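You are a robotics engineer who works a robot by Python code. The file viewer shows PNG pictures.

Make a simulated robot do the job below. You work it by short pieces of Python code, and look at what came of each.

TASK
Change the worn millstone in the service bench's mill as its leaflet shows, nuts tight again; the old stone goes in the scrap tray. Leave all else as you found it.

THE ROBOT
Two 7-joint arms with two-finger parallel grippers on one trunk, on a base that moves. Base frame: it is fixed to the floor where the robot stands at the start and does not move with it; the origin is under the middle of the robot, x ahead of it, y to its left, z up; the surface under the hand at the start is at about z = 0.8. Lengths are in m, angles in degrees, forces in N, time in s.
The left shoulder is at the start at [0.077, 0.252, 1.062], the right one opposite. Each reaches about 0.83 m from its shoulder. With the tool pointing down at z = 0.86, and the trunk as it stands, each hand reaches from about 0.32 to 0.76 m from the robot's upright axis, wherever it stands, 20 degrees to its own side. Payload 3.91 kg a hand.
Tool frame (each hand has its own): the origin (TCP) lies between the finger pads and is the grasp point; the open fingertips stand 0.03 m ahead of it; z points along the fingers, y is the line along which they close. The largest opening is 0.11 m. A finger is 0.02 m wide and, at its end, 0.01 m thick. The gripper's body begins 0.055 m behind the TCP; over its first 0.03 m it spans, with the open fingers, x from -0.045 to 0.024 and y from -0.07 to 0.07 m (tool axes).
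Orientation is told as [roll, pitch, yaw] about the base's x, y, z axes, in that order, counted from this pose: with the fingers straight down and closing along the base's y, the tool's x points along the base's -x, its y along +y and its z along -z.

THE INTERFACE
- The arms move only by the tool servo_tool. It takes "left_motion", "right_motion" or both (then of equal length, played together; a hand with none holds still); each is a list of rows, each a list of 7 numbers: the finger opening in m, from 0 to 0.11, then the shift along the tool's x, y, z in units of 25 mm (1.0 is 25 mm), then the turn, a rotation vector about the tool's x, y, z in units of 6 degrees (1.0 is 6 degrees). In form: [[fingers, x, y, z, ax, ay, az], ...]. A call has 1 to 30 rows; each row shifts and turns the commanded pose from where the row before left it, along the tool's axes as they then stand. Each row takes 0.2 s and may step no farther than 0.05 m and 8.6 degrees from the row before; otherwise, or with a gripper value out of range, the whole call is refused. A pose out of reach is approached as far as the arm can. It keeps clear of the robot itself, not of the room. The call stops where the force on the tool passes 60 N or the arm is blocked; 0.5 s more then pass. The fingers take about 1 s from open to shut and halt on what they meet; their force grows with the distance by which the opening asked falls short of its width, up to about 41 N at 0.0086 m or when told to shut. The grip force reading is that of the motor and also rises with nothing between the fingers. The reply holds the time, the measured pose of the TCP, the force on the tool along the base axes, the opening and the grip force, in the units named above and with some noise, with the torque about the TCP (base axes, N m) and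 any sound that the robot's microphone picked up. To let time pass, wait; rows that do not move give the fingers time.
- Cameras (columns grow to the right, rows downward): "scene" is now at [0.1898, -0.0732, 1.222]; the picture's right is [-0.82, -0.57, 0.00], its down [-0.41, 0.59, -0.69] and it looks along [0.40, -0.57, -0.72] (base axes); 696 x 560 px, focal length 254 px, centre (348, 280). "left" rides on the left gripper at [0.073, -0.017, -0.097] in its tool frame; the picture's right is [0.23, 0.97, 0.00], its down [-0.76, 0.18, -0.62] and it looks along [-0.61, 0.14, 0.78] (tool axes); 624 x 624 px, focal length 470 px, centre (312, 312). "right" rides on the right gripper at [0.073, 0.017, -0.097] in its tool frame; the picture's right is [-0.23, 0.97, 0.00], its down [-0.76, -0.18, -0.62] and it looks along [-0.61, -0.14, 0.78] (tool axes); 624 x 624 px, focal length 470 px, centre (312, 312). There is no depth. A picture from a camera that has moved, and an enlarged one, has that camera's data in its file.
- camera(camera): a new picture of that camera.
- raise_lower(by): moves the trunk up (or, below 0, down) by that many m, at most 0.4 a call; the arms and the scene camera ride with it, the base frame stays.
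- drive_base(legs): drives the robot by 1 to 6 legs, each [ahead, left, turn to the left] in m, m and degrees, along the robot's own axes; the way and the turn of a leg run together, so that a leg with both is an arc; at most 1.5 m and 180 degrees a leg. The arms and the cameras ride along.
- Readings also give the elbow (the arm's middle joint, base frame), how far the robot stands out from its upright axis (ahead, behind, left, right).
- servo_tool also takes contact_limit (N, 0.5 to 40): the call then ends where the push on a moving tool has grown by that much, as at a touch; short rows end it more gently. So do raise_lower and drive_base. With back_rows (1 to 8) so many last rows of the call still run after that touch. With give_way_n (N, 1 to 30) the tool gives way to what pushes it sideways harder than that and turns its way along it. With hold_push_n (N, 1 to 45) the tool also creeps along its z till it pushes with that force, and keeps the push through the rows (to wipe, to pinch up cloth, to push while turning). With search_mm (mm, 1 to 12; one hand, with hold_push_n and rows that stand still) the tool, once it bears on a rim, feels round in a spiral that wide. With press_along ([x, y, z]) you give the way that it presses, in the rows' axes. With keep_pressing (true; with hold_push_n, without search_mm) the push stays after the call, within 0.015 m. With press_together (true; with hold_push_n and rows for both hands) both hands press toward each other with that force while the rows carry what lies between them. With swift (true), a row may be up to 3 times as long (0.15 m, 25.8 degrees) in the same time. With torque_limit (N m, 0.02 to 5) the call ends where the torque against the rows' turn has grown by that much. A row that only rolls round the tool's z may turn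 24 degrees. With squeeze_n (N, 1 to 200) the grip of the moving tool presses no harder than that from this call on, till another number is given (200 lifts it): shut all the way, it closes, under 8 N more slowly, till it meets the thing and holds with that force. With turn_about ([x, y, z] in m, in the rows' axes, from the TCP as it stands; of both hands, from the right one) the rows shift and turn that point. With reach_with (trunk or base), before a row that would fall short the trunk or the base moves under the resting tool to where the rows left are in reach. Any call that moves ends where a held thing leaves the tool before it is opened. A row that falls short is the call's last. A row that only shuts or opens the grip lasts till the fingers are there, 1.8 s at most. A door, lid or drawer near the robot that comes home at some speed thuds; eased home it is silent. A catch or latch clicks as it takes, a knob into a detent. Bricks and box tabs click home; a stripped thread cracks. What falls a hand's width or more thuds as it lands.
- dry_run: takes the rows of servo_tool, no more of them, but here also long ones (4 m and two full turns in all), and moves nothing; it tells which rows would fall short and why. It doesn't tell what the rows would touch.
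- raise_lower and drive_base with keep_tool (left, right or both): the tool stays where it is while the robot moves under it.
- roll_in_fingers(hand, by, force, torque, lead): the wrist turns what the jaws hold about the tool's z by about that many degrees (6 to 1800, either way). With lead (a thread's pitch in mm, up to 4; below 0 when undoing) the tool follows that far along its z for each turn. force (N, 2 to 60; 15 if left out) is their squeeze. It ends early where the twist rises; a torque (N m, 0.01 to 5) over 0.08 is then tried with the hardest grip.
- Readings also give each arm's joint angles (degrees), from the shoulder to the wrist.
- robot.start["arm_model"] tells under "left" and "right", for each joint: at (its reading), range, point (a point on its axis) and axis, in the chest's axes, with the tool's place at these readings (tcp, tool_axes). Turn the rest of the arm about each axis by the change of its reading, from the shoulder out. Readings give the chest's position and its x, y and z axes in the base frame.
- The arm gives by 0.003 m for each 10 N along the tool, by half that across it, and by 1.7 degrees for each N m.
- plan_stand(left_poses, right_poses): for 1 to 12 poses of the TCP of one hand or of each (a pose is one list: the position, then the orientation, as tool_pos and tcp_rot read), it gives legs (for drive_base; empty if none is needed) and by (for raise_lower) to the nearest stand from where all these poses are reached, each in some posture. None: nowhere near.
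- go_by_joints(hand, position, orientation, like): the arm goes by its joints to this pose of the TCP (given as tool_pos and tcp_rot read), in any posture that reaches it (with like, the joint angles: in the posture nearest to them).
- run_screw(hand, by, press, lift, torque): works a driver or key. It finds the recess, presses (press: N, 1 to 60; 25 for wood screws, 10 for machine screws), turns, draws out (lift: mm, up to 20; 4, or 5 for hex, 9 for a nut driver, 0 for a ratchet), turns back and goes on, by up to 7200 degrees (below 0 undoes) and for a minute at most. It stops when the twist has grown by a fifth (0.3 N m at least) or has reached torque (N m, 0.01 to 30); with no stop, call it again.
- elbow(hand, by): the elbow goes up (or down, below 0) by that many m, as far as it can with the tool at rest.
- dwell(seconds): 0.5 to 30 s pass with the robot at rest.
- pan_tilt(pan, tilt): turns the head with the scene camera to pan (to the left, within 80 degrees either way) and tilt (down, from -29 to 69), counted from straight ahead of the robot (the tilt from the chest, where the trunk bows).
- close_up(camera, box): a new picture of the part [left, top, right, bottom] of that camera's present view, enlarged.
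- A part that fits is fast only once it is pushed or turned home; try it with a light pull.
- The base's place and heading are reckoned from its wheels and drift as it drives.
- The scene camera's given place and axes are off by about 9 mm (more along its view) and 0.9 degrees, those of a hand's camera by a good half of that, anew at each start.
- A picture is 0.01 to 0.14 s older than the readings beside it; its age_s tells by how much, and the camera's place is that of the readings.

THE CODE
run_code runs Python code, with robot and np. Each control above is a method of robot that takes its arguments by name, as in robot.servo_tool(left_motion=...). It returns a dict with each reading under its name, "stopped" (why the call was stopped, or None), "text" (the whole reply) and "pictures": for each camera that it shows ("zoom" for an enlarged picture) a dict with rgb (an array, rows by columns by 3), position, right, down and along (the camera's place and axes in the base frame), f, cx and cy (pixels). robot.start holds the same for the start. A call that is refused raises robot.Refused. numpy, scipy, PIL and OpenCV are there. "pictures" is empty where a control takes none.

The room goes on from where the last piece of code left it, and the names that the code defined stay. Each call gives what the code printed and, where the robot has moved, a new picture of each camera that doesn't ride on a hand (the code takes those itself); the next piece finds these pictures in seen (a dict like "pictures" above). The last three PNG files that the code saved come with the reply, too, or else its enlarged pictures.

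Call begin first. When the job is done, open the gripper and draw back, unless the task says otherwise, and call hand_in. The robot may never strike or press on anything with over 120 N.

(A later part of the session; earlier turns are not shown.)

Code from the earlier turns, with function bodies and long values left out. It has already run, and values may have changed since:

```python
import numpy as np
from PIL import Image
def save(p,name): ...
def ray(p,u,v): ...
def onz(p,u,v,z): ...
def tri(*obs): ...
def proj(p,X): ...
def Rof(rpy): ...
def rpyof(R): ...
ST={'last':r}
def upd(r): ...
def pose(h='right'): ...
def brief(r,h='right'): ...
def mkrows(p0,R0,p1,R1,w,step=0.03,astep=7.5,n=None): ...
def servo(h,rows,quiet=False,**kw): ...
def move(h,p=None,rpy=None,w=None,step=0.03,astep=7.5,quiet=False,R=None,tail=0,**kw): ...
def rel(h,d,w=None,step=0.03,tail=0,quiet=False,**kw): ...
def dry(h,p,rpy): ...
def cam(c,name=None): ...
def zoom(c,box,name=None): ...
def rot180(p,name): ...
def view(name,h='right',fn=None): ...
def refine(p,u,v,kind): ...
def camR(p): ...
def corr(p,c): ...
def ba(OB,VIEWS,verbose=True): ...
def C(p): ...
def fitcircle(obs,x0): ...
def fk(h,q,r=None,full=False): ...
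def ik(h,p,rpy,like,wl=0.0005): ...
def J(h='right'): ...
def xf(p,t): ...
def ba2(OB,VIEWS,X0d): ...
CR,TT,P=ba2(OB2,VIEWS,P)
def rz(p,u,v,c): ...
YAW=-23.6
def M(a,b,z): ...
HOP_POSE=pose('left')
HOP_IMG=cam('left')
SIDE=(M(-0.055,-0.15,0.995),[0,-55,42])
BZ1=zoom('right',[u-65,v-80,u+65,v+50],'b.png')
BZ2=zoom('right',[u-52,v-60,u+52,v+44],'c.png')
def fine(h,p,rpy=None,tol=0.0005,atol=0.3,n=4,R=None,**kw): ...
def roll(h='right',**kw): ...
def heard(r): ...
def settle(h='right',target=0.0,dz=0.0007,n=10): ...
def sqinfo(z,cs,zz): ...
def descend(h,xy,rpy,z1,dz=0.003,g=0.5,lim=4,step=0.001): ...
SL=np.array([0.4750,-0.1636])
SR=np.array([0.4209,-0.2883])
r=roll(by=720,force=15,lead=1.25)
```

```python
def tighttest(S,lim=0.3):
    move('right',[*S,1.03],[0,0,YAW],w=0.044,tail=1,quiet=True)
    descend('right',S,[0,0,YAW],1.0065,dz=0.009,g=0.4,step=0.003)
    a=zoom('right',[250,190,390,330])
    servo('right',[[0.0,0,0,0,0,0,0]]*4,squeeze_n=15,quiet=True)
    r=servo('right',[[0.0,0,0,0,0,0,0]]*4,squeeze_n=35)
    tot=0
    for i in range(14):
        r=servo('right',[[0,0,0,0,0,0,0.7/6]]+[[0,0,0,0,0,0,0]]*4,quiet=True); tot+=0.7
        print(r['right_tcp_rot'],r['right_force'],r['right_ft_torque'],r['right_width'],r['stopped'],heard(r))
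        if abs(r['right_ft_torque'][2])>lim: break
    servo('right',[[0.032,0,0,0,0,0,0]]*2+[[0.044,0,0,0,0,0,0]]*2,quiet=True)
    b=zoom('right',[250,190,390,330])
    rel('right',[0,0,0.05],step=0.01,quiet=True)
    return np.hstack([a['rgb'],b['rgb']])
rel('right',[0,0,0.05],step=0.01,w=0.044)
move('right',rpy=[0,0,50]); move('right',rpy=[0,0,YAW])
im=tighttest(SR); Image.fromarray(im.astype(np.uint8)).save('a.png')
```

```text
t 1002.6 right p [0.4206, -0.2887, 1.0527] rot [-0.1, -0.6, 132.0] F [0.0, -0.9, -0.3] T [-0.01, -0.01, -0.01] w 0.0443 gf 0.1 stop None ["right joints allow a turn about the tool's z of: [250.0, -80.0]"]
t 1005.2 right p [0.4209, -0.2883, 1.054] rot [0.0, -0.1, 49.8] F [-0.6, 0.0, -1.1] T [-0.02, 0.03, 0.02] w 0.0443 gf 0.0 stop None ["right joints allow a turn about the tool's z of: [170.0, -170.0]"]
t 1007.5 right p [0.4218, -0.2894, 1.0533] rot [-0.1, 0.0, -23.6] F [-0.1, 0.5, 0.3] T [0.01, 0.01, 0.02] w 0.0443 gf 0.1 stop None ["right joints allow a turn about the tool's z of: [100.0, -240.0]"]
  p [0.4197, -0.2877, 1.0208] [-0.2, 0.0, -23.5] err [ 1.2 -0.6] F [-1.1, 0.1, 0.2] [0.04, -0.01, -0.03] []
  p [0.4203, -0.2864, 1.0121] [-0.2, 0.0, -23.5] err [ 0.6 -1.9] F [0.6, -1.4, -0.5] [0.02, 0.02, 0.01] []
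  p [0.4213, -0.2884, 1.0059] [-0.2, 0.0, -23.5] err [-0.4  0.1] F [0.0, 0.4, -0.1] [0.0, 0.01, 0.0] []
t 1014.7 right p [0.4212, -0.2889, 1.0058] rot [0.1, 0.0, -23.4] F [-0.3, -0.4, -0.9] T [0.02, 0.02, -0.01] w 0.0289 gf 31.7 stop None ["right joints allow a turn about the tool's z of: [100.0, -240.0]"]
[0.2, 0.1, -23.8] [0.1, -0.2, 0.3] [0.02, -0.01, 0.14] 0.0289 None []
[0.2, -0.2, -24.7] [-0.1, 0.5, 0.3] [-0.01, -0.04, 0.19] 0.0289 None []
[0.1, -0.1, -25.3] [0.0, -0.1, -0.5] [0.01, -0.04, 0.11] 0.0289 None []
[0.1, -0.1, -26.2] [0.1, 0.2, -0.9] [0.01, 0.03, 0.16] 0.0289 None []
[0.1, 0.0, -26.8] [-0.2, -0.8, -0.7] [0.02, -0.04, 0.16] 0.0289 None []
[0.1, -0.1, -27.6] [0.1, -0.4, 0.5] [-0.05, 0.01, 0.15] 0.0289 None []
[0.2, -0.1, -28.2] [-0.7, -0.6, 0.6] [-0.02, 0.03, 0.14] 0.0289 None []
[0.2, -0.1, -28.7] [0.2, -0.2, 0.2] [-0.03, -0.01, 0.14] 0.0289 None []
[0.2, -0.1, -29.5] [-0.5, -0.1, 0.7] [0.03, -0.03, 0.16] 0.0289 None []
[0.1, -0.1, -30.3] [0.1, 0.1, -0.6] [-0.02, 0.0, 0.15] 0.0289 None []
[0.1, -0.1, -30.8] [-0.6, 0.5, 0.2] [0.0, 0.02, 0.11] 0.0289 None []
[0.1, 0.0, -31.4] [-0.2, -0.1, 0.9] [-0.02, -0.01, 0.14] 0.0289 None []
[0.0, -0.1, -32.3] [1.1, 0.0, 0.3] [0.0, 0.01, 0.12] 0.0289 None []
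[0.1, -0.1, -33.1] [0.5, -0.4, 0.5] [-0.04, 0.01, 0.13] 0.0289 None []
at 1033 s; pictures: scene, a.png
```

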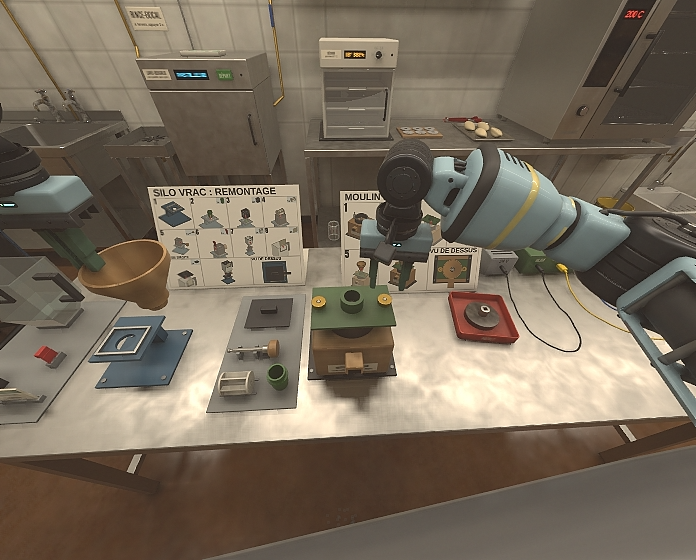

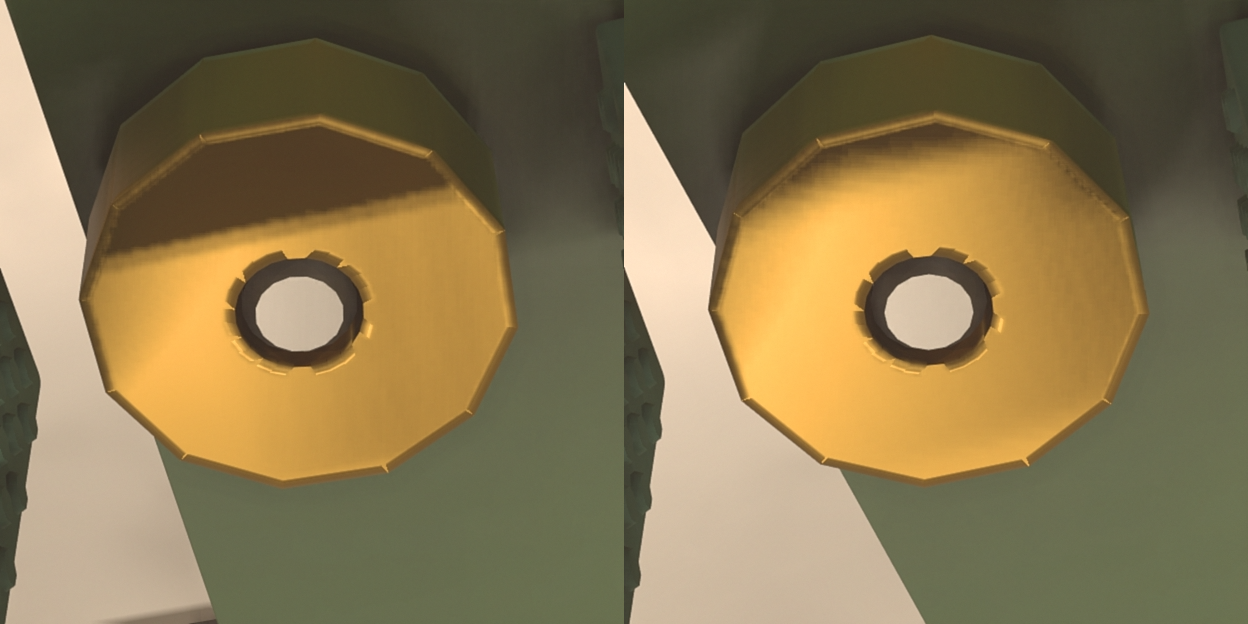

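```python
def tighten(S,yaw0,lim=0.28,nmax=30,da=2.0):
    move('right',[*S,1.03],[0,0,yaw0],w=0.044,tail=1,quiet=True)
    descend('right',S,[0,0,yaw0],1.0065,dz=0.009,g=0.4,step=0.003)
    a=zoom('right',[250,190,390,330])
    servo('right',[[0.0,0,0,0,0,0,0]]*4,squeeze_n=15,quiet=True)
    r=servo('right',[[0.0,0,0,0,0,0,0]]*4,squeeze_n=200)
    for i in range(nmax):
        r=servo('right',[[0,0,0,0,0,0,da/12]]*2+[[0,0,0,0,0,0,0]]*3,quiet=True,torque_limit=0.3)
        print(r['right_tcp_rot'],r['right_force'],r['right_ft_torque'],r['right_width'],r['stopped'],heard(r))
        if abs(r['right_ft_torque'][2])>lim or r['stopped'] or heard(r): break
    servo('right',[[0.032,0,0,0,0,0,0]]*2+[[0.044,0,0,0,0,0,0]]*2,quiet=True)
    b=zoom('right',[250,190,390,330])
    rel('right',[0,0,0.05],step=0.01,quiet=True)
    return np.hstack([a['rgb'],b['rgb']])
im=tighten(SR,-19,nmax=20); Image.fromarray(im.astype(np.uint8)).save('a.png')
```

```text
p [0.4202, -0.2892, 1.0187] [0.1, -0.1, -19.2] err [0.7 0.9] F [-1.0, -0.3, 0.6] [-0.04, -0.01, 0.01] []
  p [0.4205, -0.2884, 1.011] [0.1, -0.1, -19.2] err [0.4 0.1] F [-0.3, -0.2, 0.6] [0.01, 0.01, -0.02] []
  p [0.4192, -0.2889, 1.0059] [0.1, 0.0, -19.2] err [1.7 0.6] F [0.4, -0.6, -0.1] [0.03, 0.02, -0.04] []
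t 1040.6 right p [0.4194, -0.2884, 1.006] rot [0.2, -0.1, -19.1] F [-0.3, 0.4, 0.1] T [0.01, -0.02, 0.01] w 0.0282 gf 38.9 stop None ["right joints allow a turn about the tool's z of: [110.0, -230.0]"]
[0.1, -0.1, -19.3] [0.6, 0.8, -0.1] [-0.02, -0.02, -0.03] 0.0282 stopped in row 3 (right hand): the torque grew by the amount asked; the commanded pose is now the measured one []
at 1044 s; pictures: scene, a.png
```

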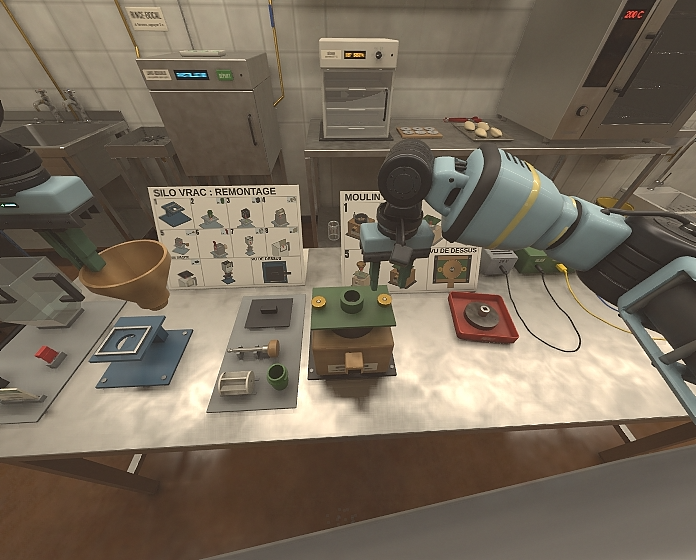

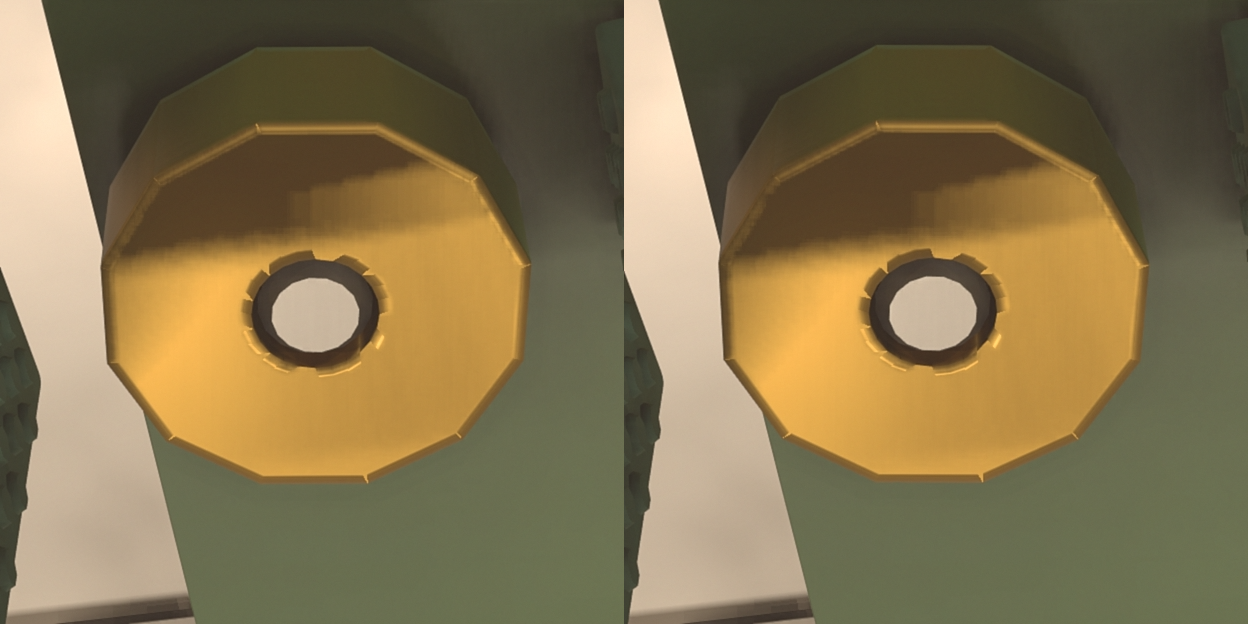

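```python
def statictest(S,yaw0,lim=0.28,nmax=20,da=0.5):
    move('right',[*S,1.03],[0,0,yaw0],w=0.044,tail=1,quiet=True)
    descend('right',S,[0,0,yaw0],1.0065,dz=0.009,g=0.4,step=0.003)
    a=zoom('right',[250,190,390,330])
    servo('right',[[0.0,0,0,0,0,0,0]]*4,squeeze_n=15,quiet=True)
    r=servo('right',[[0.0,0,0,0,0,0,0]]*4,squeeze_n=200)
    for i in range(nmax):
        r=servo('right',[[0,0,0,0,0,0,da/6]]+[[0,0,0,0,0,0,0]]*5,quiet=True)
        print(r['right_tcp_rot'],r['right_force'],r['right_ft_torque'],r['right_width'],r['stopped'],heard(r))
        if abs(r['right_ft_torque'][2])>lim or r['stopped'] or heard(r): break
    r=upd(robot.dwell(seconds=1.5)); brief(r)
    servo('right',[[0.032,0,0,0,0,0,0]]*2+[[0.044,0,0,0,0,0,0]]*2,quiet=True)
    b=zoom('right',[250,190,390,330]); print(ST['last']['right_tcp_rot'])
    rel('right',[0,0,0.05],step=0.01,quiet=True)
    return np.hstack([a['rgb'],b['rgb']])
im=statictest(SR,-19); Image.fromarray(im.astype(np.uint8)).save('a.png')
```

```text
p [0.4194, -0.2879, 1.0221] [0.0, -0.1, -18.8] err [ 1.5 -0.4] F [-0.5, 0.1, 0.7] [-0.03, -0.01, 0.02] []
  p [0.4222, -0.2889, 1.011] [0.0, -0.1, -18.8] err [-1.3  0.6] F [-0.1, 0.1, -0.5] [-0.02, 0.02, -0.02] []
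  p [0.4207, -0.2878, 1.0065] [0.0, -0.1, -18.8] err [ 0.2 -0.5] F [0.1, 0.4, 0.6] [0.03, -0.05, 0.0] []
t 1051.9 right p [0.4209, -0.2877, 1.0065] rot [0.0, -0.1, -19.2] F [-0.8, 0.5, -0.2] T [-0.02, 0.0, -0.01] w 0.028 gf 39.5 stop None ["right joints allow a turn about the tool's z of: [110.0, -230.0]"]
[0.1, -0.2, -19.4] [-0.5, -0.2, 0.1] [-0.03, 0.0, 0.15] 0.028 None []
[-0.1, -0.2, -19.8] [0.7, 0.3, -1.0] [0.0, -0.02, 0.1] 0.028 None []
[-0.1, -0.2, -20.2] [0.3, 0.4, 0.2] [-0.03, 0.0, 0.14] 0.028 None []
[0.0, 0.0, -21.0] [-1.0, 0.0, 0.7] [0.02, 0.0, 0.14] 0.028 None []
[-0.1, -0.1, -21.2] [0.0, -0.9, 1.9] [0.02, 0.03, 0.14] 0.028 None []
[-0.1, -0.1, -21.7] [0.3, 0.5, 2.7] [0.02, 0.01, 0.12] 0.028 None []
[0.0, -0.2, -22.6] [0.1, -0.2, 3.0] [-0.01, 0.01, 0.12] 0.028 None []
[0.0, -0.1, -22.8] [0.0, -1.4, 3.1] [0.03, 0.0, 0.15] 0.028 None []
[0.0, -0.2, -23.3] [-1.4, -0.8, 3.5] [0.02, -0.01, 0.16] 0.028 None []
[0.0, 0.0, -23.8] [0.5, -0.3, -0.6] [-0.02, -0.04, 0.13] 0.028 None []
[0.1, -0.1, -24.5] [-0.3, -1.2, 2.0] [-0.02, 0.02, 0.14] 0.028 None []
[-0.1, -0.1, -24.8] [-0.4, 0.9, -0.5] [0.05, -0.04, 0.15] 0.028 None []
[-0.1, -0.2, -25.1] [0.0, 0.5, 1.1] [-0.02, -0.01, 0.17] 0.028 None []
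[0.0, -0.1, -25.7] [-0.5, -0.3, 3.0] [-0.04, 0.04, 0.18] 0.028 None []
[0.1, -0.1, -26.1] [0.7, 0.9, -0.5] [-0.01, 0.01, 0.19] 0.028 None []
[0.0, -0.1, -26.8] [-0.3, 0.4, 0.1] [0.02, 0.03, 0.15] 0.028 None []
[0.0, -0.1, -27.2] [1.0, 0.4, 0.6] [-0.03, 0.01, 0.14] 0.028 None []
[0.1, 0.0, -27.6] [0.5, -0.9, 2.2] [0.04, 0.02, 0.17] 0.028 None []
[0.0, 0.0, -28.4] [-0.4, -0.1, 2.3] [0.02, 0.01, 0.16] 0.028 None []
[0.0, 0.0, -28.7] [-0.2, -1.2, 1.8] [-0.03, 0.02, 0.14] 0.028 None []
t 1079.4 right p [0.4209, -0.2876, 1.0065] rot [0.0, -0.1, -28.7] F [-0.2, 0.5, 2.5] T [0.02, -0.03, 0.11] w 0.028 gf 39.5 stop None []
[0.0, 0.4, -29.1]
at 1082 s; pictures: scene, a.png
```

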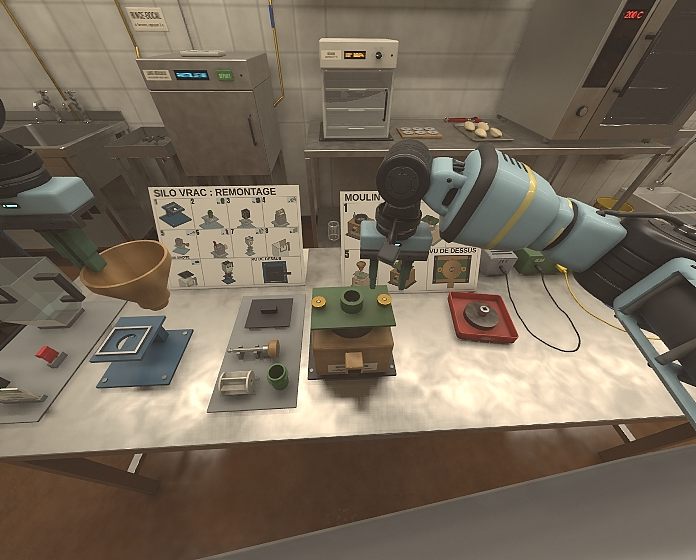

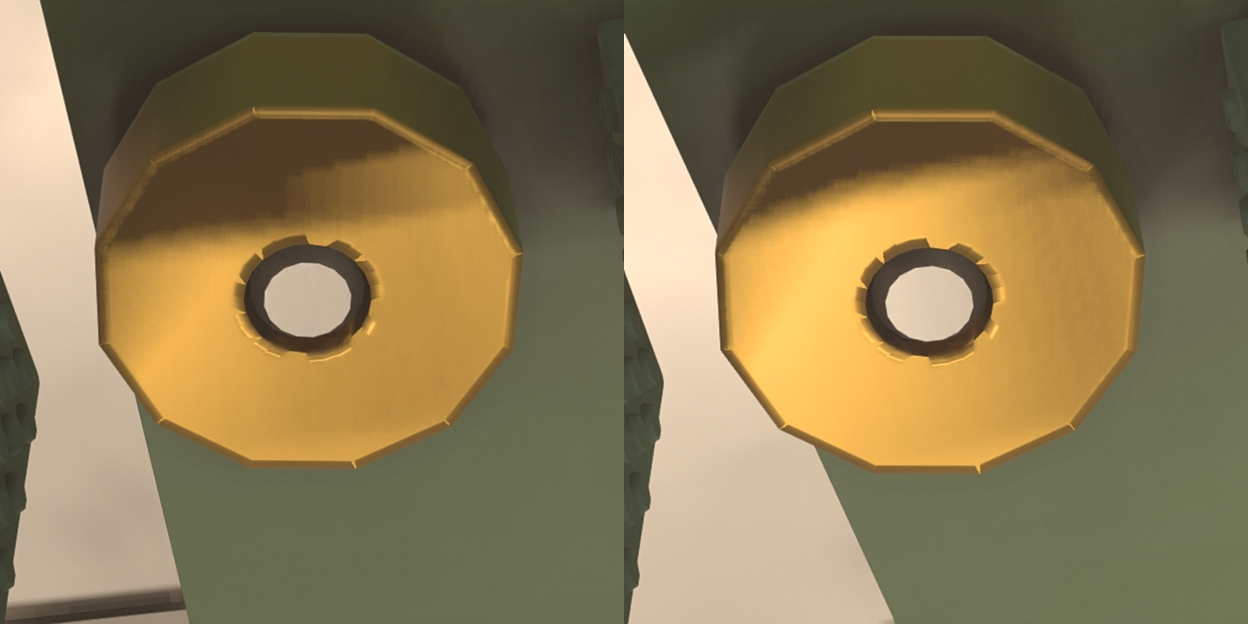

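```python
move('right',[*SL,1.058],[0,0,YAW],w=0.044,tail=1)
im=tighten(SL,YAW,nmax=8); Image.fromarray(im.astype(np.uint8)).save('a.png')
```

```text
t 1083.8 right p [0.4744, -0.1632, 1.0567] rot [-0.4, -0.3, -23.7] F [0.5, 0.2, 0.3] T [0.0, 0.03, -0.02] w 0.0439 gf 0.0 stop None ["right joints allow a turn about the tool's z of: [100.0, -240.0]"]
  p [0.4743, -0.1642, 1.0203] [0.1, 0.1, -23.4] err [0.7 0.6] F [-0.8, -0.2, -0.9] [0.0, -0.01, -0.01] []
  p [0.4755, -0.1637, 1.0122] [0.1, 0.1, -23.4] err [-0.5  0.1] F [-0.1, 1.0, 1.1] [0.05, 0.0, -0.05] []
  p [0.4743, -0.1641, 1.0069] [0.2, 0.1, -23.4] err [0.7 0.5] F [-0.2, -0.4, -0.7] [0.0, 0.01, 0.0] []
t 1091.7 right p [0.4744, -0.1642, 1.0069] rot [0.1, 0.1, -23.4] F [0.4, 0.2, 0.7] T [0.02, 0.02, 0.05] w 0.0276 gf 39.7 stop None ["right joints allow a turn about the tool's z of: [100.0, -240.0]"]
[0.1, 0.1, -24.2] [0.5, 0.3, -0.1] [0.02, -0.04, 0.07] 0.0275 stopped in row 3 (right hand): the torque grew by the amount asked; the commanded pose is now the measured one []
at 1096 s; pictures: scene, a.png
```

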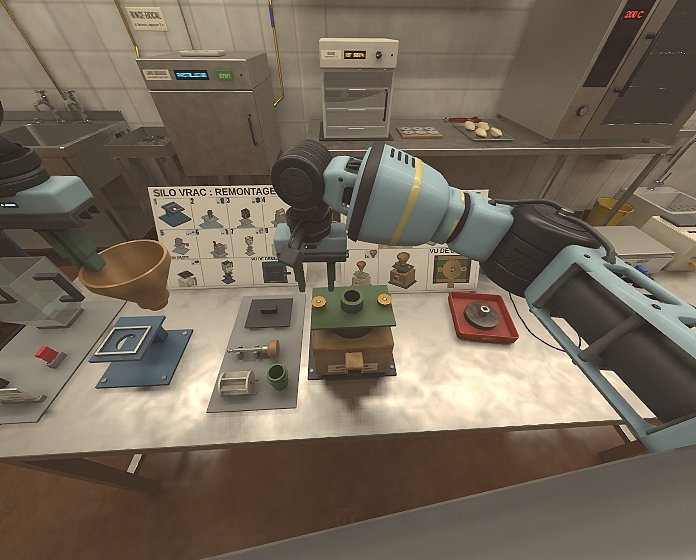

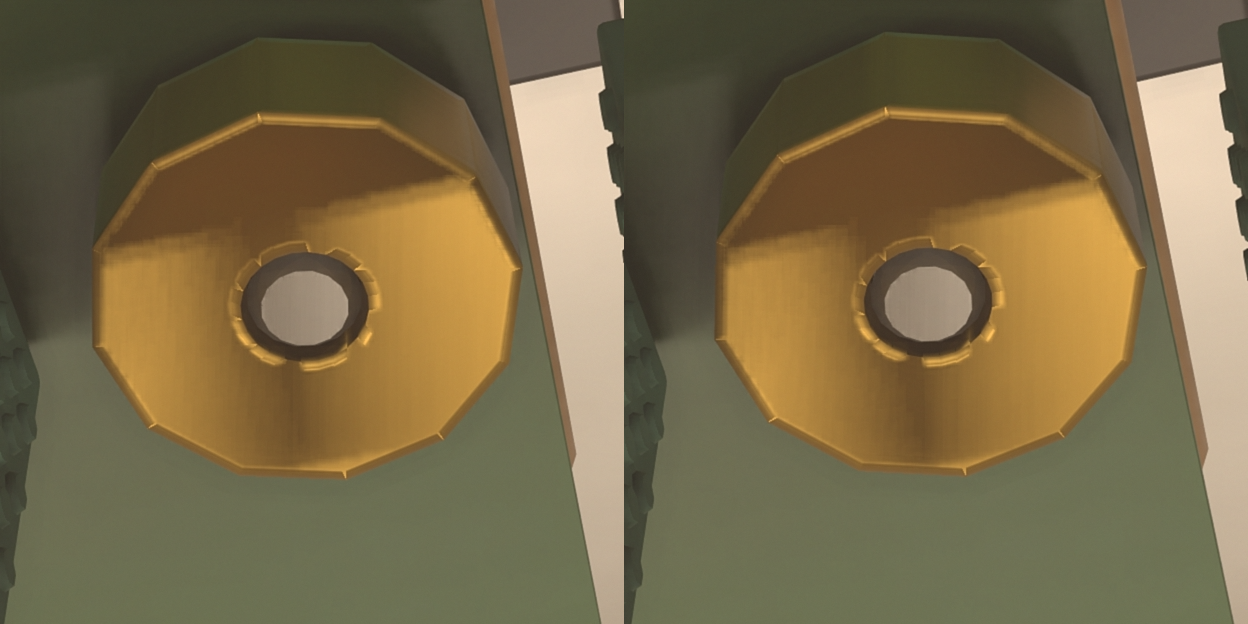

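```python
move('right',M(-0.055,-0.17,1.08),[0,-10,10],w=0.11)
move('right',M(-0.055,-0.17,1.06),[0,-20,42])
move('right',SIDE[0],SIDE[1],tail=1); J()
B7=view('B7')
u,v=proj(C(B7),P['nR']); a=zoom('right',[u-65,v-80,u+65,v+50])
u,v=proj(C(B7),P['nL']); b=zoom('right',[u-52,v-60,u+52,v+44])
Image.fromarray(np.hstack([BZ1['rgb'],a['rgb']]).astype(np.uint8)).save('a.png')
Image.fromarray(np.hstack([BZ2['rgb'],b['rgb']]).astype(np.uint8)).save('b.png')
p=cam('left'); Image.fromarray(np.hstack([HOP_IMG['rgb'],p['rgb']]).astype(np.uint8)).save('c.png'); brief(ST['last'],'left')
```

```text
t 1098.1 right p [0.3287, -0.3587, 1.0809] rot [0.0, -10.1, 9.7] F [0.4, 0.6, -0.6] T [-0.02, 0.01, 0.0] w 0.1098 gf 0.0 stop None ["right joints allow a turn about the tool's z of: [130.0, -210.0]"]
t 1099.5 right p [0.3299, -0.3593, 1.0588] rot [-0.1, -20.0, 42.2] F [-0.7, 0.1, -0.2] T [0.01, 0.01, 0.04] w 0.1098 gf 0.1 stop None ["right joints allow a turn about the tool's z of: [170.0, -170.0]"]
t 1100.9 right p [0.3367, -0.3429, 0.9964] rot [0.5, -54.8, 41.6] F [0.5, 0.2, -0.1] T [-0.01, 0.01, -0.02] w 0.1098 gf 0.0 stop None ["right joints allow a turn about the tool's z of: [190.0, -150.0]"]
[66.9, 77.8, -66.4, 126.9, 91.9, -28.5, -22.1] [-0.05, -0.5799, 1.1566] [0.0192, -0.0047, 1.2178]
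t 1101.4 left p [0.581, 0.1529, 1.1495] rot [0.1, 0.0, -23.7] F [0.4, -0.2, -0.1] T [0.06, -0.03, -0.02] w 0.0055 gf 41.5 stop None []
at 1101 s; pictures: scene, a.png, b.png, c.png
```

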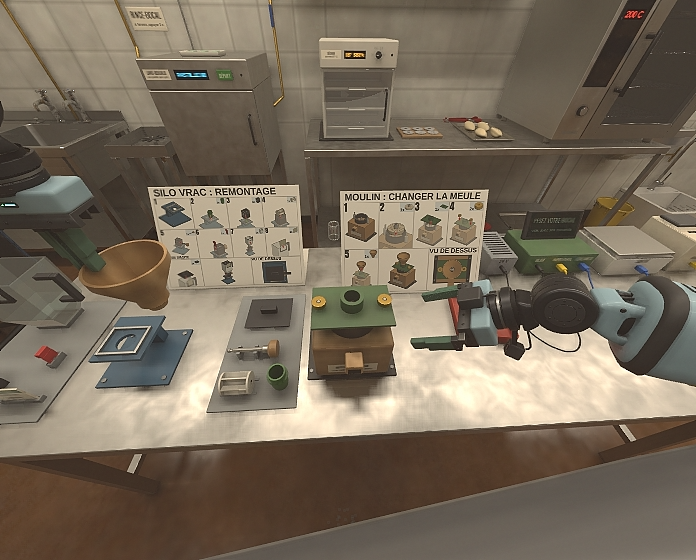

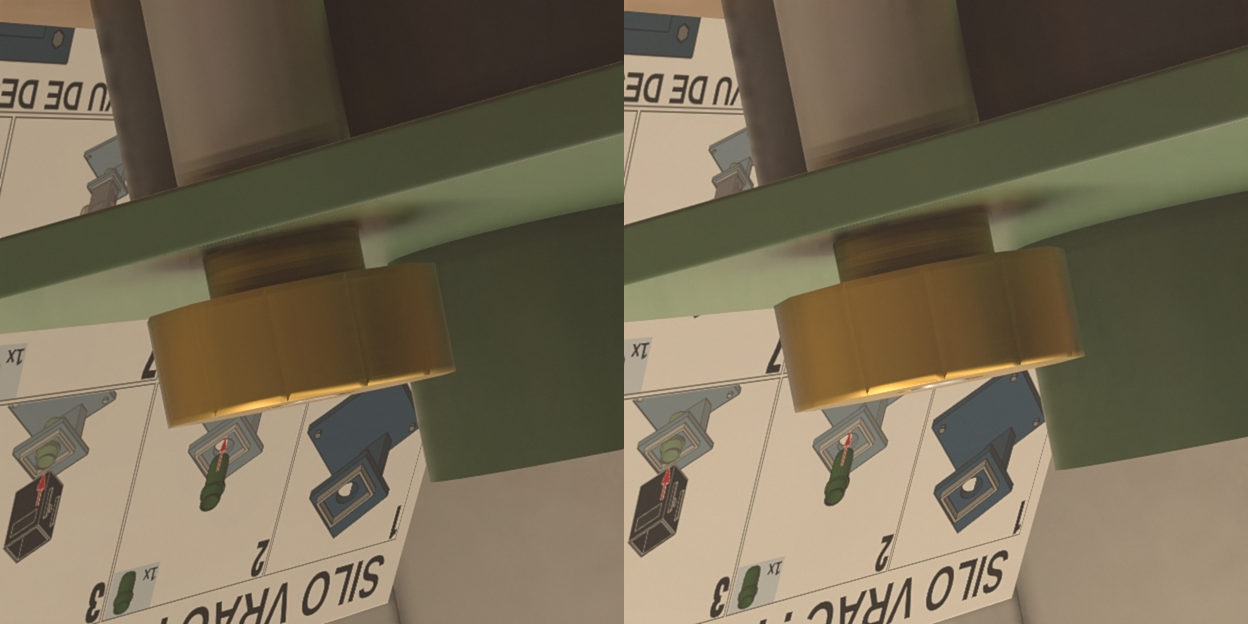

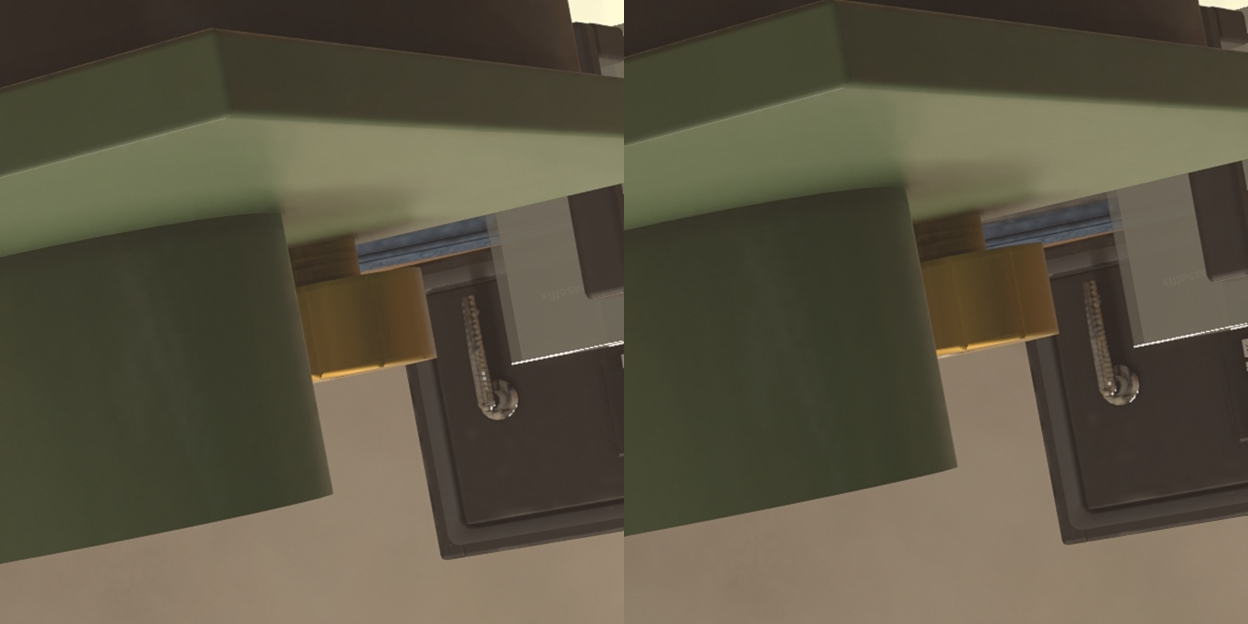

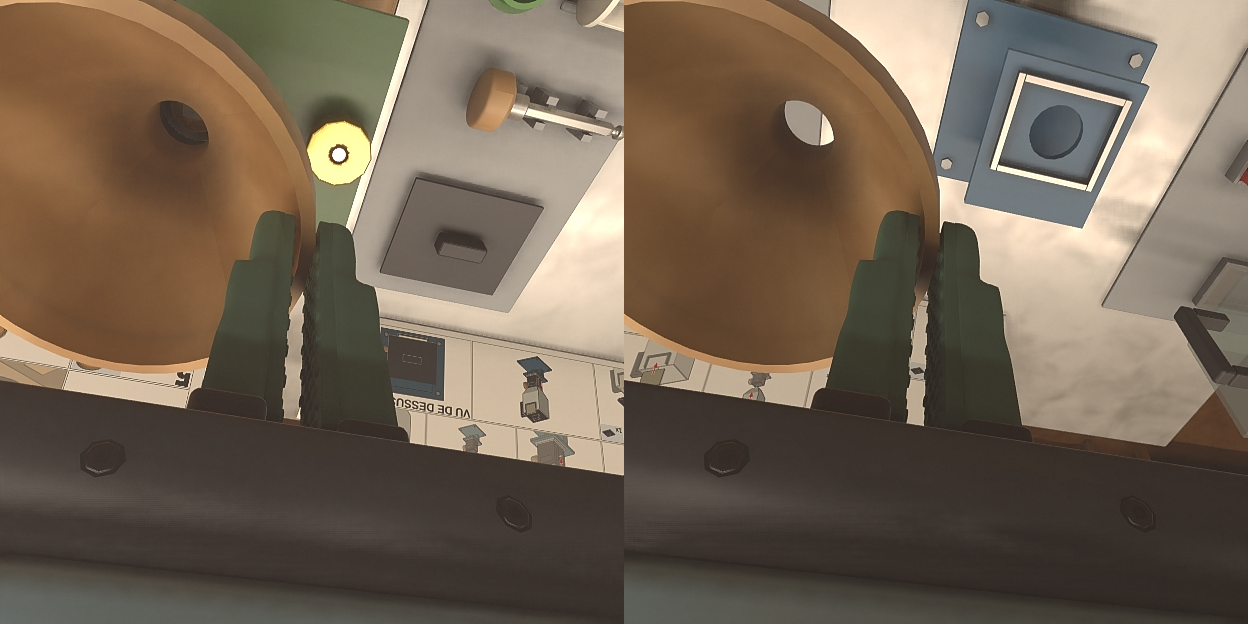

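```python
hp=HOP_POSE[0]; hr=rpyof(HOP_POSE[1]); print(hp,hr)
move('left',[hp[0],hp[1],1.155],hr,step=0.015,tail=2); J('left')
descend('left',hp[:2],hr,1.128,dz=0.007,g=0.4,step=0.002,lim=3)
K1=cam('right','a.png'); u,v=proj(C(K1),M(0,0,1.003)); KZ=zoom('right',[u-70,v-70,u+70,v+70],'b.png'); z=zoom('scene',[305,225,405,325],'c.png')
```

```text
[ 0.4691 -0.1781  1.1041] [  0.1  -0.3 -23.6]
t 1106.8 left p [0.4701, -0.1775, 1.1541] rot [0.3, -0.4, -23.8] F [-0.8, 0.4, -1.1] T [0.05, 0.0, 0.01] w 0.0055 gf 40.6 stop None ["left joints allow a turn about the tool's z of: [230.0, -130.0]"]
[127.4, 2.6, -95.7, 70.0, 109.6, -92.4, 60.0] [0.4079, 0.1233, 1.3208] [0.0191, -0.0044, 1.218]
  p [0.469, -0.1778, 1.1474] [0.3, -0.4, -23.8] err [ 0.1 -0.3] F [-0.7, -0.8, -0.9] [0.04, -0.02, 0.02] []
  p [0.4692, -0.1778, 1.1405] [0.3, -0.4, -23.8] err [-0.1 -0.3] F [0.2, -0.5, -0.9] [0.05, 0.0, -0.03] []
  p [0.4695, -0.178, 1.1346] [-0.1, -0.3, -23.7] err [-0.4 -0.1] F [0.4, -0.4, -0.6] [0.02, -0.02, 0.0] []
  p [0.4687, -0.1766, 1.1279] [-0.1, -0.4, -23.7] err [ 0.4 -1.5] F [-0.5, 0.2, -0.4] [0.04, -0.03, -0.04] []
at 1112 s; pictures: scene, a.png, b.png, c.png
```

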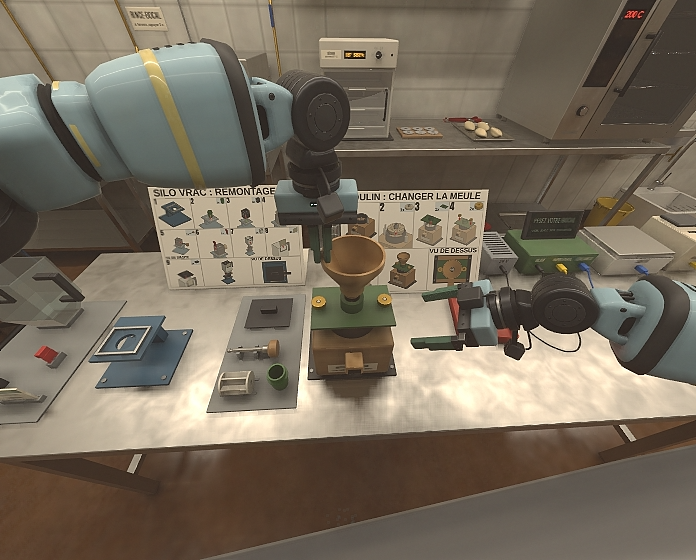

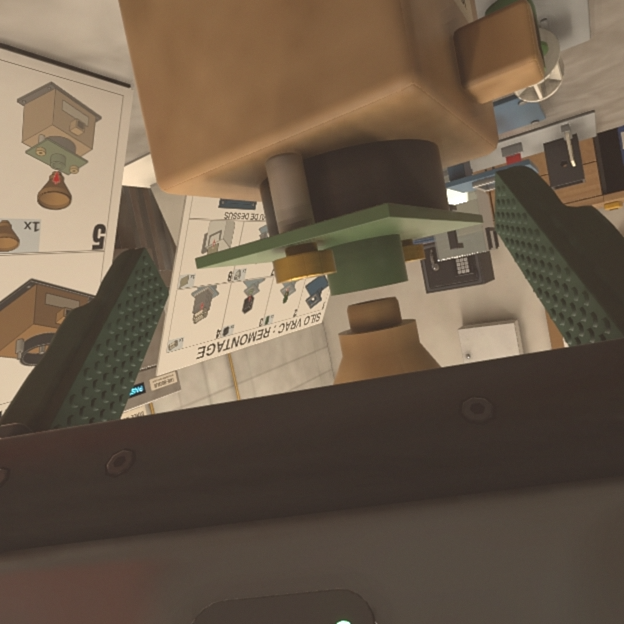

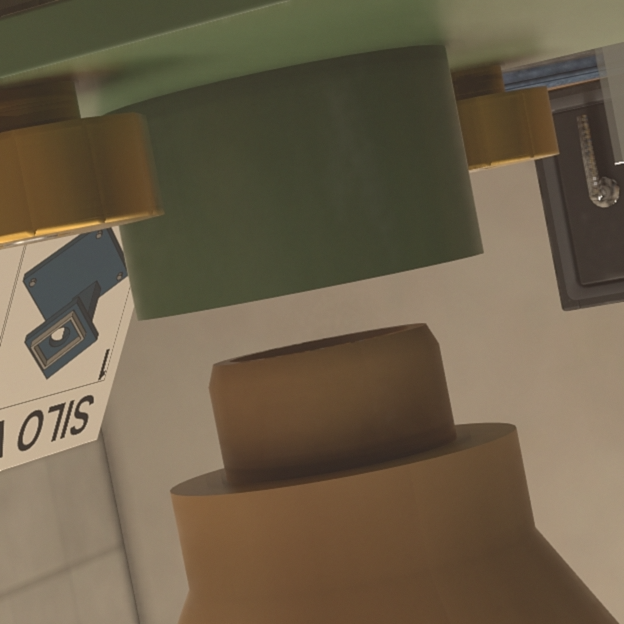

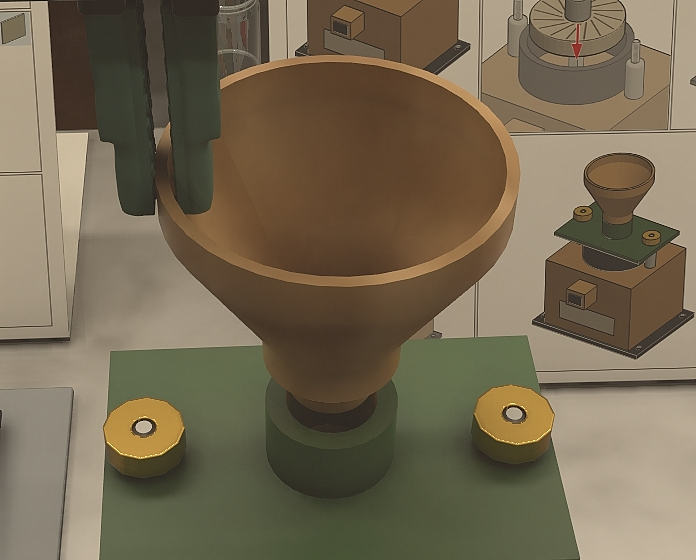

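```python
r=descend('left',hp[:2],hr,1.1035,dz=0.003,g=0.25,step=0.001,lim=5)
u,v=proj(C(K1),M(0,0,1.003)); KZ=zoom('right',[u-70,v-70,u+70,v+70],'b.png'); cam('left','a.png')
```

```text
p [0.4692, -0.1784, 1.1249] [0.0, -0.1, -23.4] err [-0.1  0.3] F [0.4, -0.4, -1.9] [0.06, 0.02, 0.0] []
  p [0.4703, -0.1775, 1.122] [0.0, -0.1, -23.4] err [-1.2 -0.6] F [-0.1, 0.2, -1.3] [0.01, -0.02, 0.02] []
  p [0.4697, -0.1779, 1.1185] [0.0, -0.1, -23.4] err [-0.6 -0.2] F [0.3, 0.5, -0.6] [0.04, -0.03, 0.02] []
  p [0.4703, -0.1794, 1.115] [0.0, -0.1, -23.4] err [-1.2  1.3] F [0.5, 0.1, -1.4] [0.04, -0.01, 0.03] []
  p [0.4705, -0.1782, 1.113] [0.0, -0.1, -23.4] err [-1.4  0.1] F [0.0, 0.6, -1.9] [0.03, -0.02, 0.0] []
  p [0.469, -0.1776, 1.1096] [0.0, -0.1, -23.4] err [ 0.1 -0.5] F [0.1, 0.3, -0.5] [0.05, 0.0, -0.04] []
  p [0.4683, -0.1779, 1.1079] [0.0, -0.1, -23.4] err [ 0.8 -0.2] F [0.7, 1.1, -0.7] [0.05, 0.01, -0.03] []
  p [0.4697, -0.1784, 1.1045] [0.2, -0.3, -24.0] err [-0.6  0.3] F [0.7, -0.3, -0.2] [-0.04, 0.0, 0.03] ['heard: snap']
  p [0.4697, -0.1783, 1.1045] [0.2, -0.3, -24.0] err [-0.6  0.2] F [2.6, -1.2, 0.2] [-0.05, 0.09, 0.0] []
  p [0.4696, -0.1783, 1.1045] [0.3, -0.3, -23.7] err [-0.5  0.2] F [2.8, -1.0, 2.4] [-0.02, 0.05, -0.13] []
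  p [0.4696, -0.1783, 1.1045] [0.1, -0.3, -23.6] err [-0.5  0.2] F [3.0, -0.8, 4.2] [0.03, 0.02, -0.1] []
  p [0.4696, -0.1782, 1.1045] [0.1, -0.3, -23.5] err [-0.5  0.1] F [4.5, -1.5, 5.6] [0.02, 0.07, -0.14] []
  p [0.4696, -0.1782, 1.1045] [0.1, -0.4, -23.5] err [-0.5  0.1] F [5.4, -2.6, 7.9] [0.03, 0.1, -0.09] []
  p [0.4695, -0.1782, 1.1045] [0.1, -0.4, -23.5] err [-0.4  0.1] F [4.8, -1.7, 9.3] [0.05, 0.06, -0.06] []
  p [0.4695, -0.1782, 1.1045] [0.0, -0.6, -23.4] err [-0.4  0.1] F [5.3, -1.8, 11.2] [-0.01, 0.05, -0.08] []
  p [0.4695, -0.1781, 1.1045] [0.0, -0.6, -23.4] err [-0.4  0. ] F [4.2, -2.2, 13.1] [0.03, 0.05, -0.08] []
  p [0.4694, -0.1781, 1.1044] [0.0, -0.8, -23.3] err [-0.3  0. ] F [6.7, -3.4, 15.1] [0.0, -0.08, -0.08] []
  p [0.4693, -0.178, 1.1044] [0.0, -0.9, -23.3] err [-0.2 -0.1] F [5.7, -2.0, 16.8] [-0.01, -0.05, -0.07] []
  p [0.4693, -0.1781, 1.1044] [0.1, -0.9, -23.7] err [-0.2  0. ] F [5.2, -1.6, 19.7] [-0.13, -0.16, 0.03] []
  p [0.4694, -0.178, 1.1043] [-0.1, -0.7, -23.6] err [-0.3 -0.1] F [5.1, -2.0, 20.2] [-0.05, -0.2, -0.02] []
  p [0.4694, -0.178, 1.1043] [-0.1, -0.7, -23.6] err [-0.3 -0.1] F [5.4, -2.5, 22.3] [-0.05, -0.19, -0.02] []
t 1137.2 left p [0.4692, -0.1781, 1.104] rot [-0.1, -0.9, -23.4] F [0.1, -0.7, -2.8] T [0.06, 0.04, 0.0] w 0.0055 gf 41.4 stop stopped in row 3 (left hand): the force on the tool changed by as much as was asked; the commanded pose now lies on the row's line, as far along as the tool got ["left joints allow a turn about the tool's z of: [230.0, -120.0]", "stopped in row 3 (left hand): the force on the tool changed by as much as was asked; the commanded pose now lies on the row's line, as far along as the tool got"]
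  p [0.4692, -0.1781, 1.104] [-0.1, -0.9, -23.4] err [-0.1  0. ] F [0.1, -0.7, -2.8] [0.06, 0.04, 0.0] []
at 1137 s; pictures: scene, b.png, a.png
```

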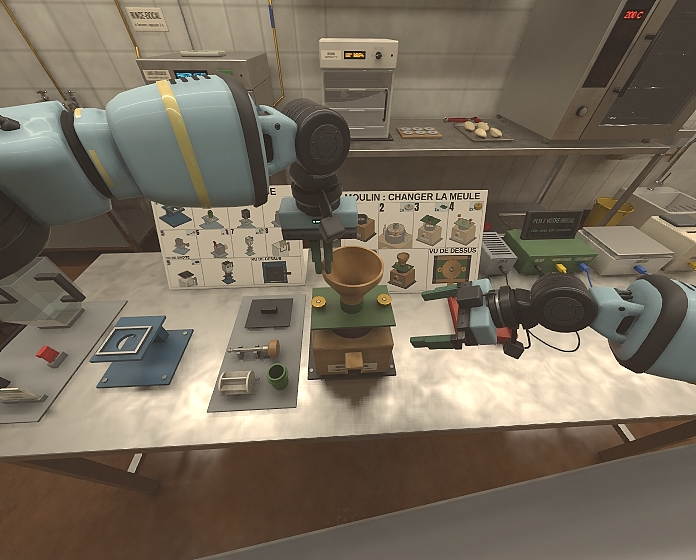

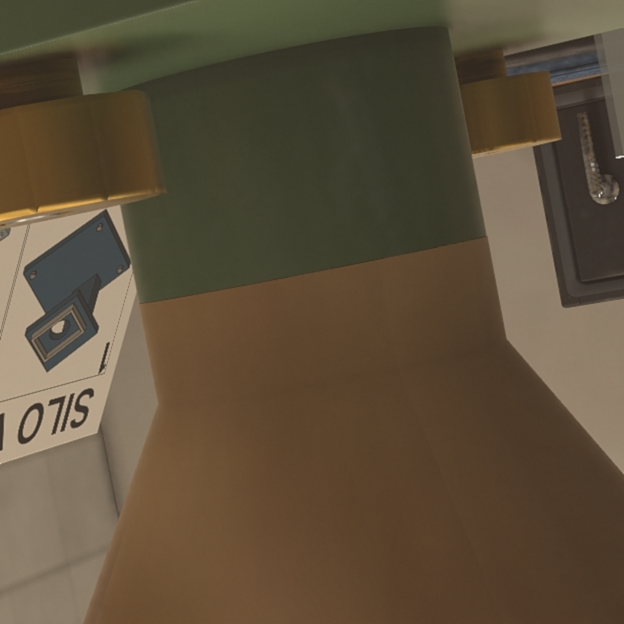

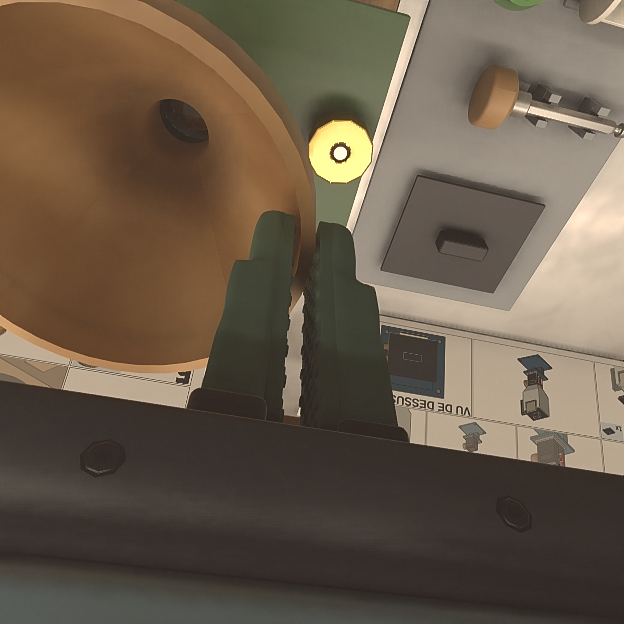

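```python
r=upd(robot.dwell(seconds=0.6)); brief(r,'left')
rel('left',[0,0,-0.0005],tail=3)
servo('left',[[0.012,0,0,0,0,0,0]]*2+[[0.028,0,0,0,0,0,0]]*2)
rel('left',[0,0,0.06],step=0.008,contact_limit=4)
move('left',[0.47,0.08,1.18],[0,0,YAW],step=0.025)
servo('left',[[0.11,0,0,0,0,0,0]]*3)
u,v=proj(C(K1),M(0,0,1.003)); KZ=zoom('right',[u-70,v-70,u+70,v+70],'b.png')
move('right',M(-0.055,-0.19,1.07),[0,-20,30])
move('right',[0.36,-0.42,1.15],[0,0,YAW],tail=1); J()
cam('right','a.png')
z=zoom('scene',[295,235,535,400],'c.png')
```

```text
t 1137.8 left p [0.4692, -0.1781, 1.104] rot [-0.1, -0.9, -23.4] F [1.3, -0.5, -2.4] T [0.02, 0.0, -0.02] w 0.0055 gf 40.8 stop None []
t 1138.7 left p [0.4693, -0.1781, 1.104] rot [0.0, -0.8, -23.4] F [0.0, -0.7, -1.3] T [0.03, 0.03, 0.05] w 0.0053 gf 41.2 stop None ["left joints allow a turn about the tool's z of: [230.0, -120.0]"]
t 1140.1 left p [0.4692, -0.1767, 1.103] rot [0.0, -0.8, -23.4] F [-0.1, 0.1, 0.1] T [-0.01, -0.01, 0.01] w 0.0273 gf 0.0 stop None ["left joints allow a turn about the tool's z of: [230.0, -120.0]"]
t 1143.2 left p [0.4691, -0.1781, 1.1624] rot [0.0, -0.8, -23.4] F [-0.6, -0.1, -0.2] T [-0.04, -0.03, -0.02] w 0.0273 gf 0.0 stop None ["left joints allow a turn about the tool's z of: [230.0, -130.0]"]
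t 1145.9 left p [0.4705, 0.0794, 1.1798] rot [-0.2, 0.0, -23.5] F [0.6, -0.4, 0.1] T [0.0, -0.02, 0.04] w 0.0273 gf 0.0 stop None ["left joints allow a turn about the tool's z of: [230.0, -120.0]"]
t 1147.2 left p [0.4706, 0.0795, 1.1795] rot [-0.1, 0.0, -23.5] F [-0.4, 0.2, 0.0] T [0.0, 0.03, -0.01] w 0.1101 gf 0.0 stop None ["left joints allow a turn about the tool's z of: [230.0, -120.0]"]
t 1148.8 right p [0.3211, -0.3783, 1.0729] rot [-0.4, -20.1, 29.8] F [-0.3, 0.0, -0.2] T [-0.01, -0.02, 0.01] w 0.1098 gf 0.2 stop None ["right joints allow a turn about the tool's z of: [160.0, -180.0]"]
t 1150.9 right p [0.3628, -0.4198, 1.1487] rot [-0.1, 0.1, -23.3] F [0.4, -0.4, 0.3] T [-0.01, 0.05, -0.04] w 0.1098 gf 0.0 stop None ["right joints allow a turn about the tool's z of: [110.0, -220.0]"]
[112.1, 53.0, -74.9, 101.5, 97.0, -108.1, 56.3] [0.1035, -0.5561, 1.2395] [0.0163, -0.0058, 1.2203]
at 1151 s; pictures: scene, b.png, a.png, c.png
```

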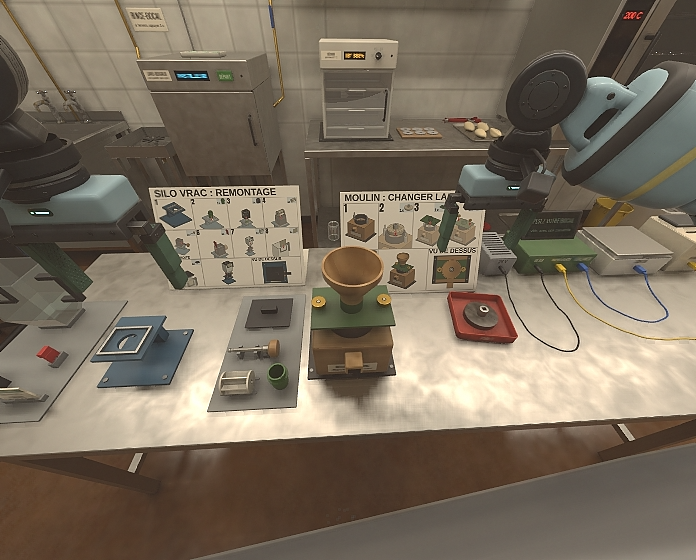

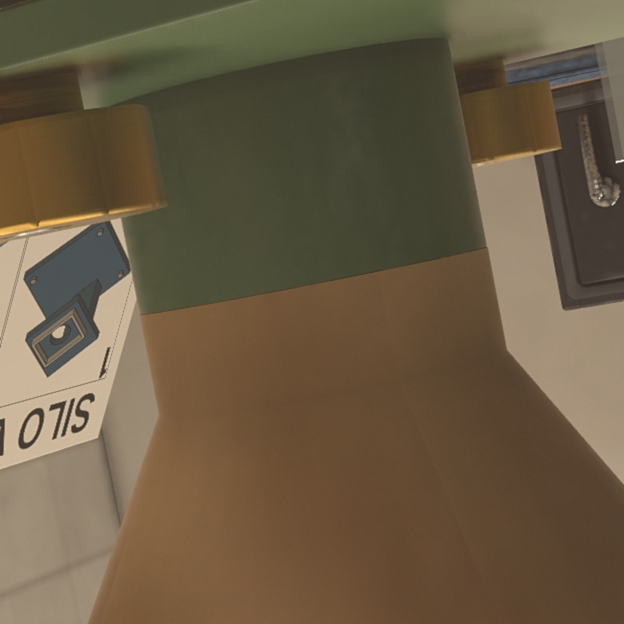

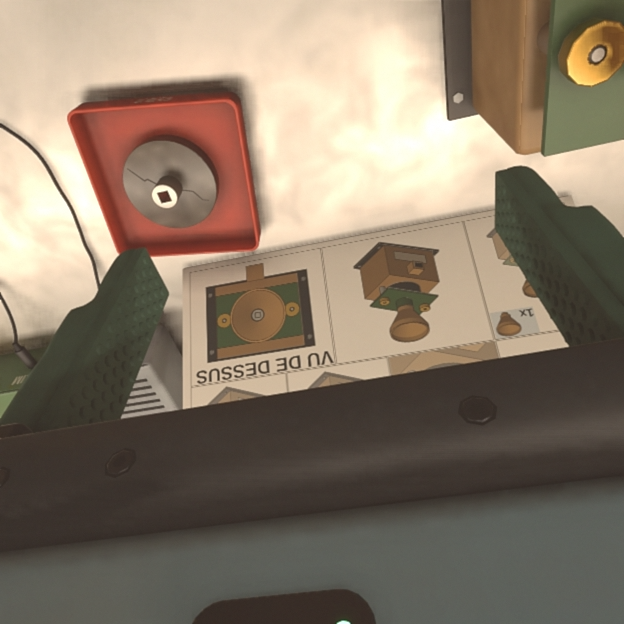

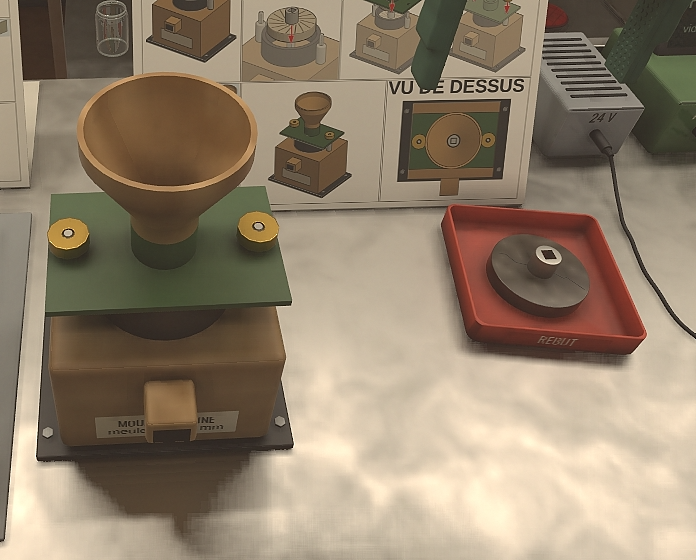

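Request:
hand_in()

```text
Handed in.
```

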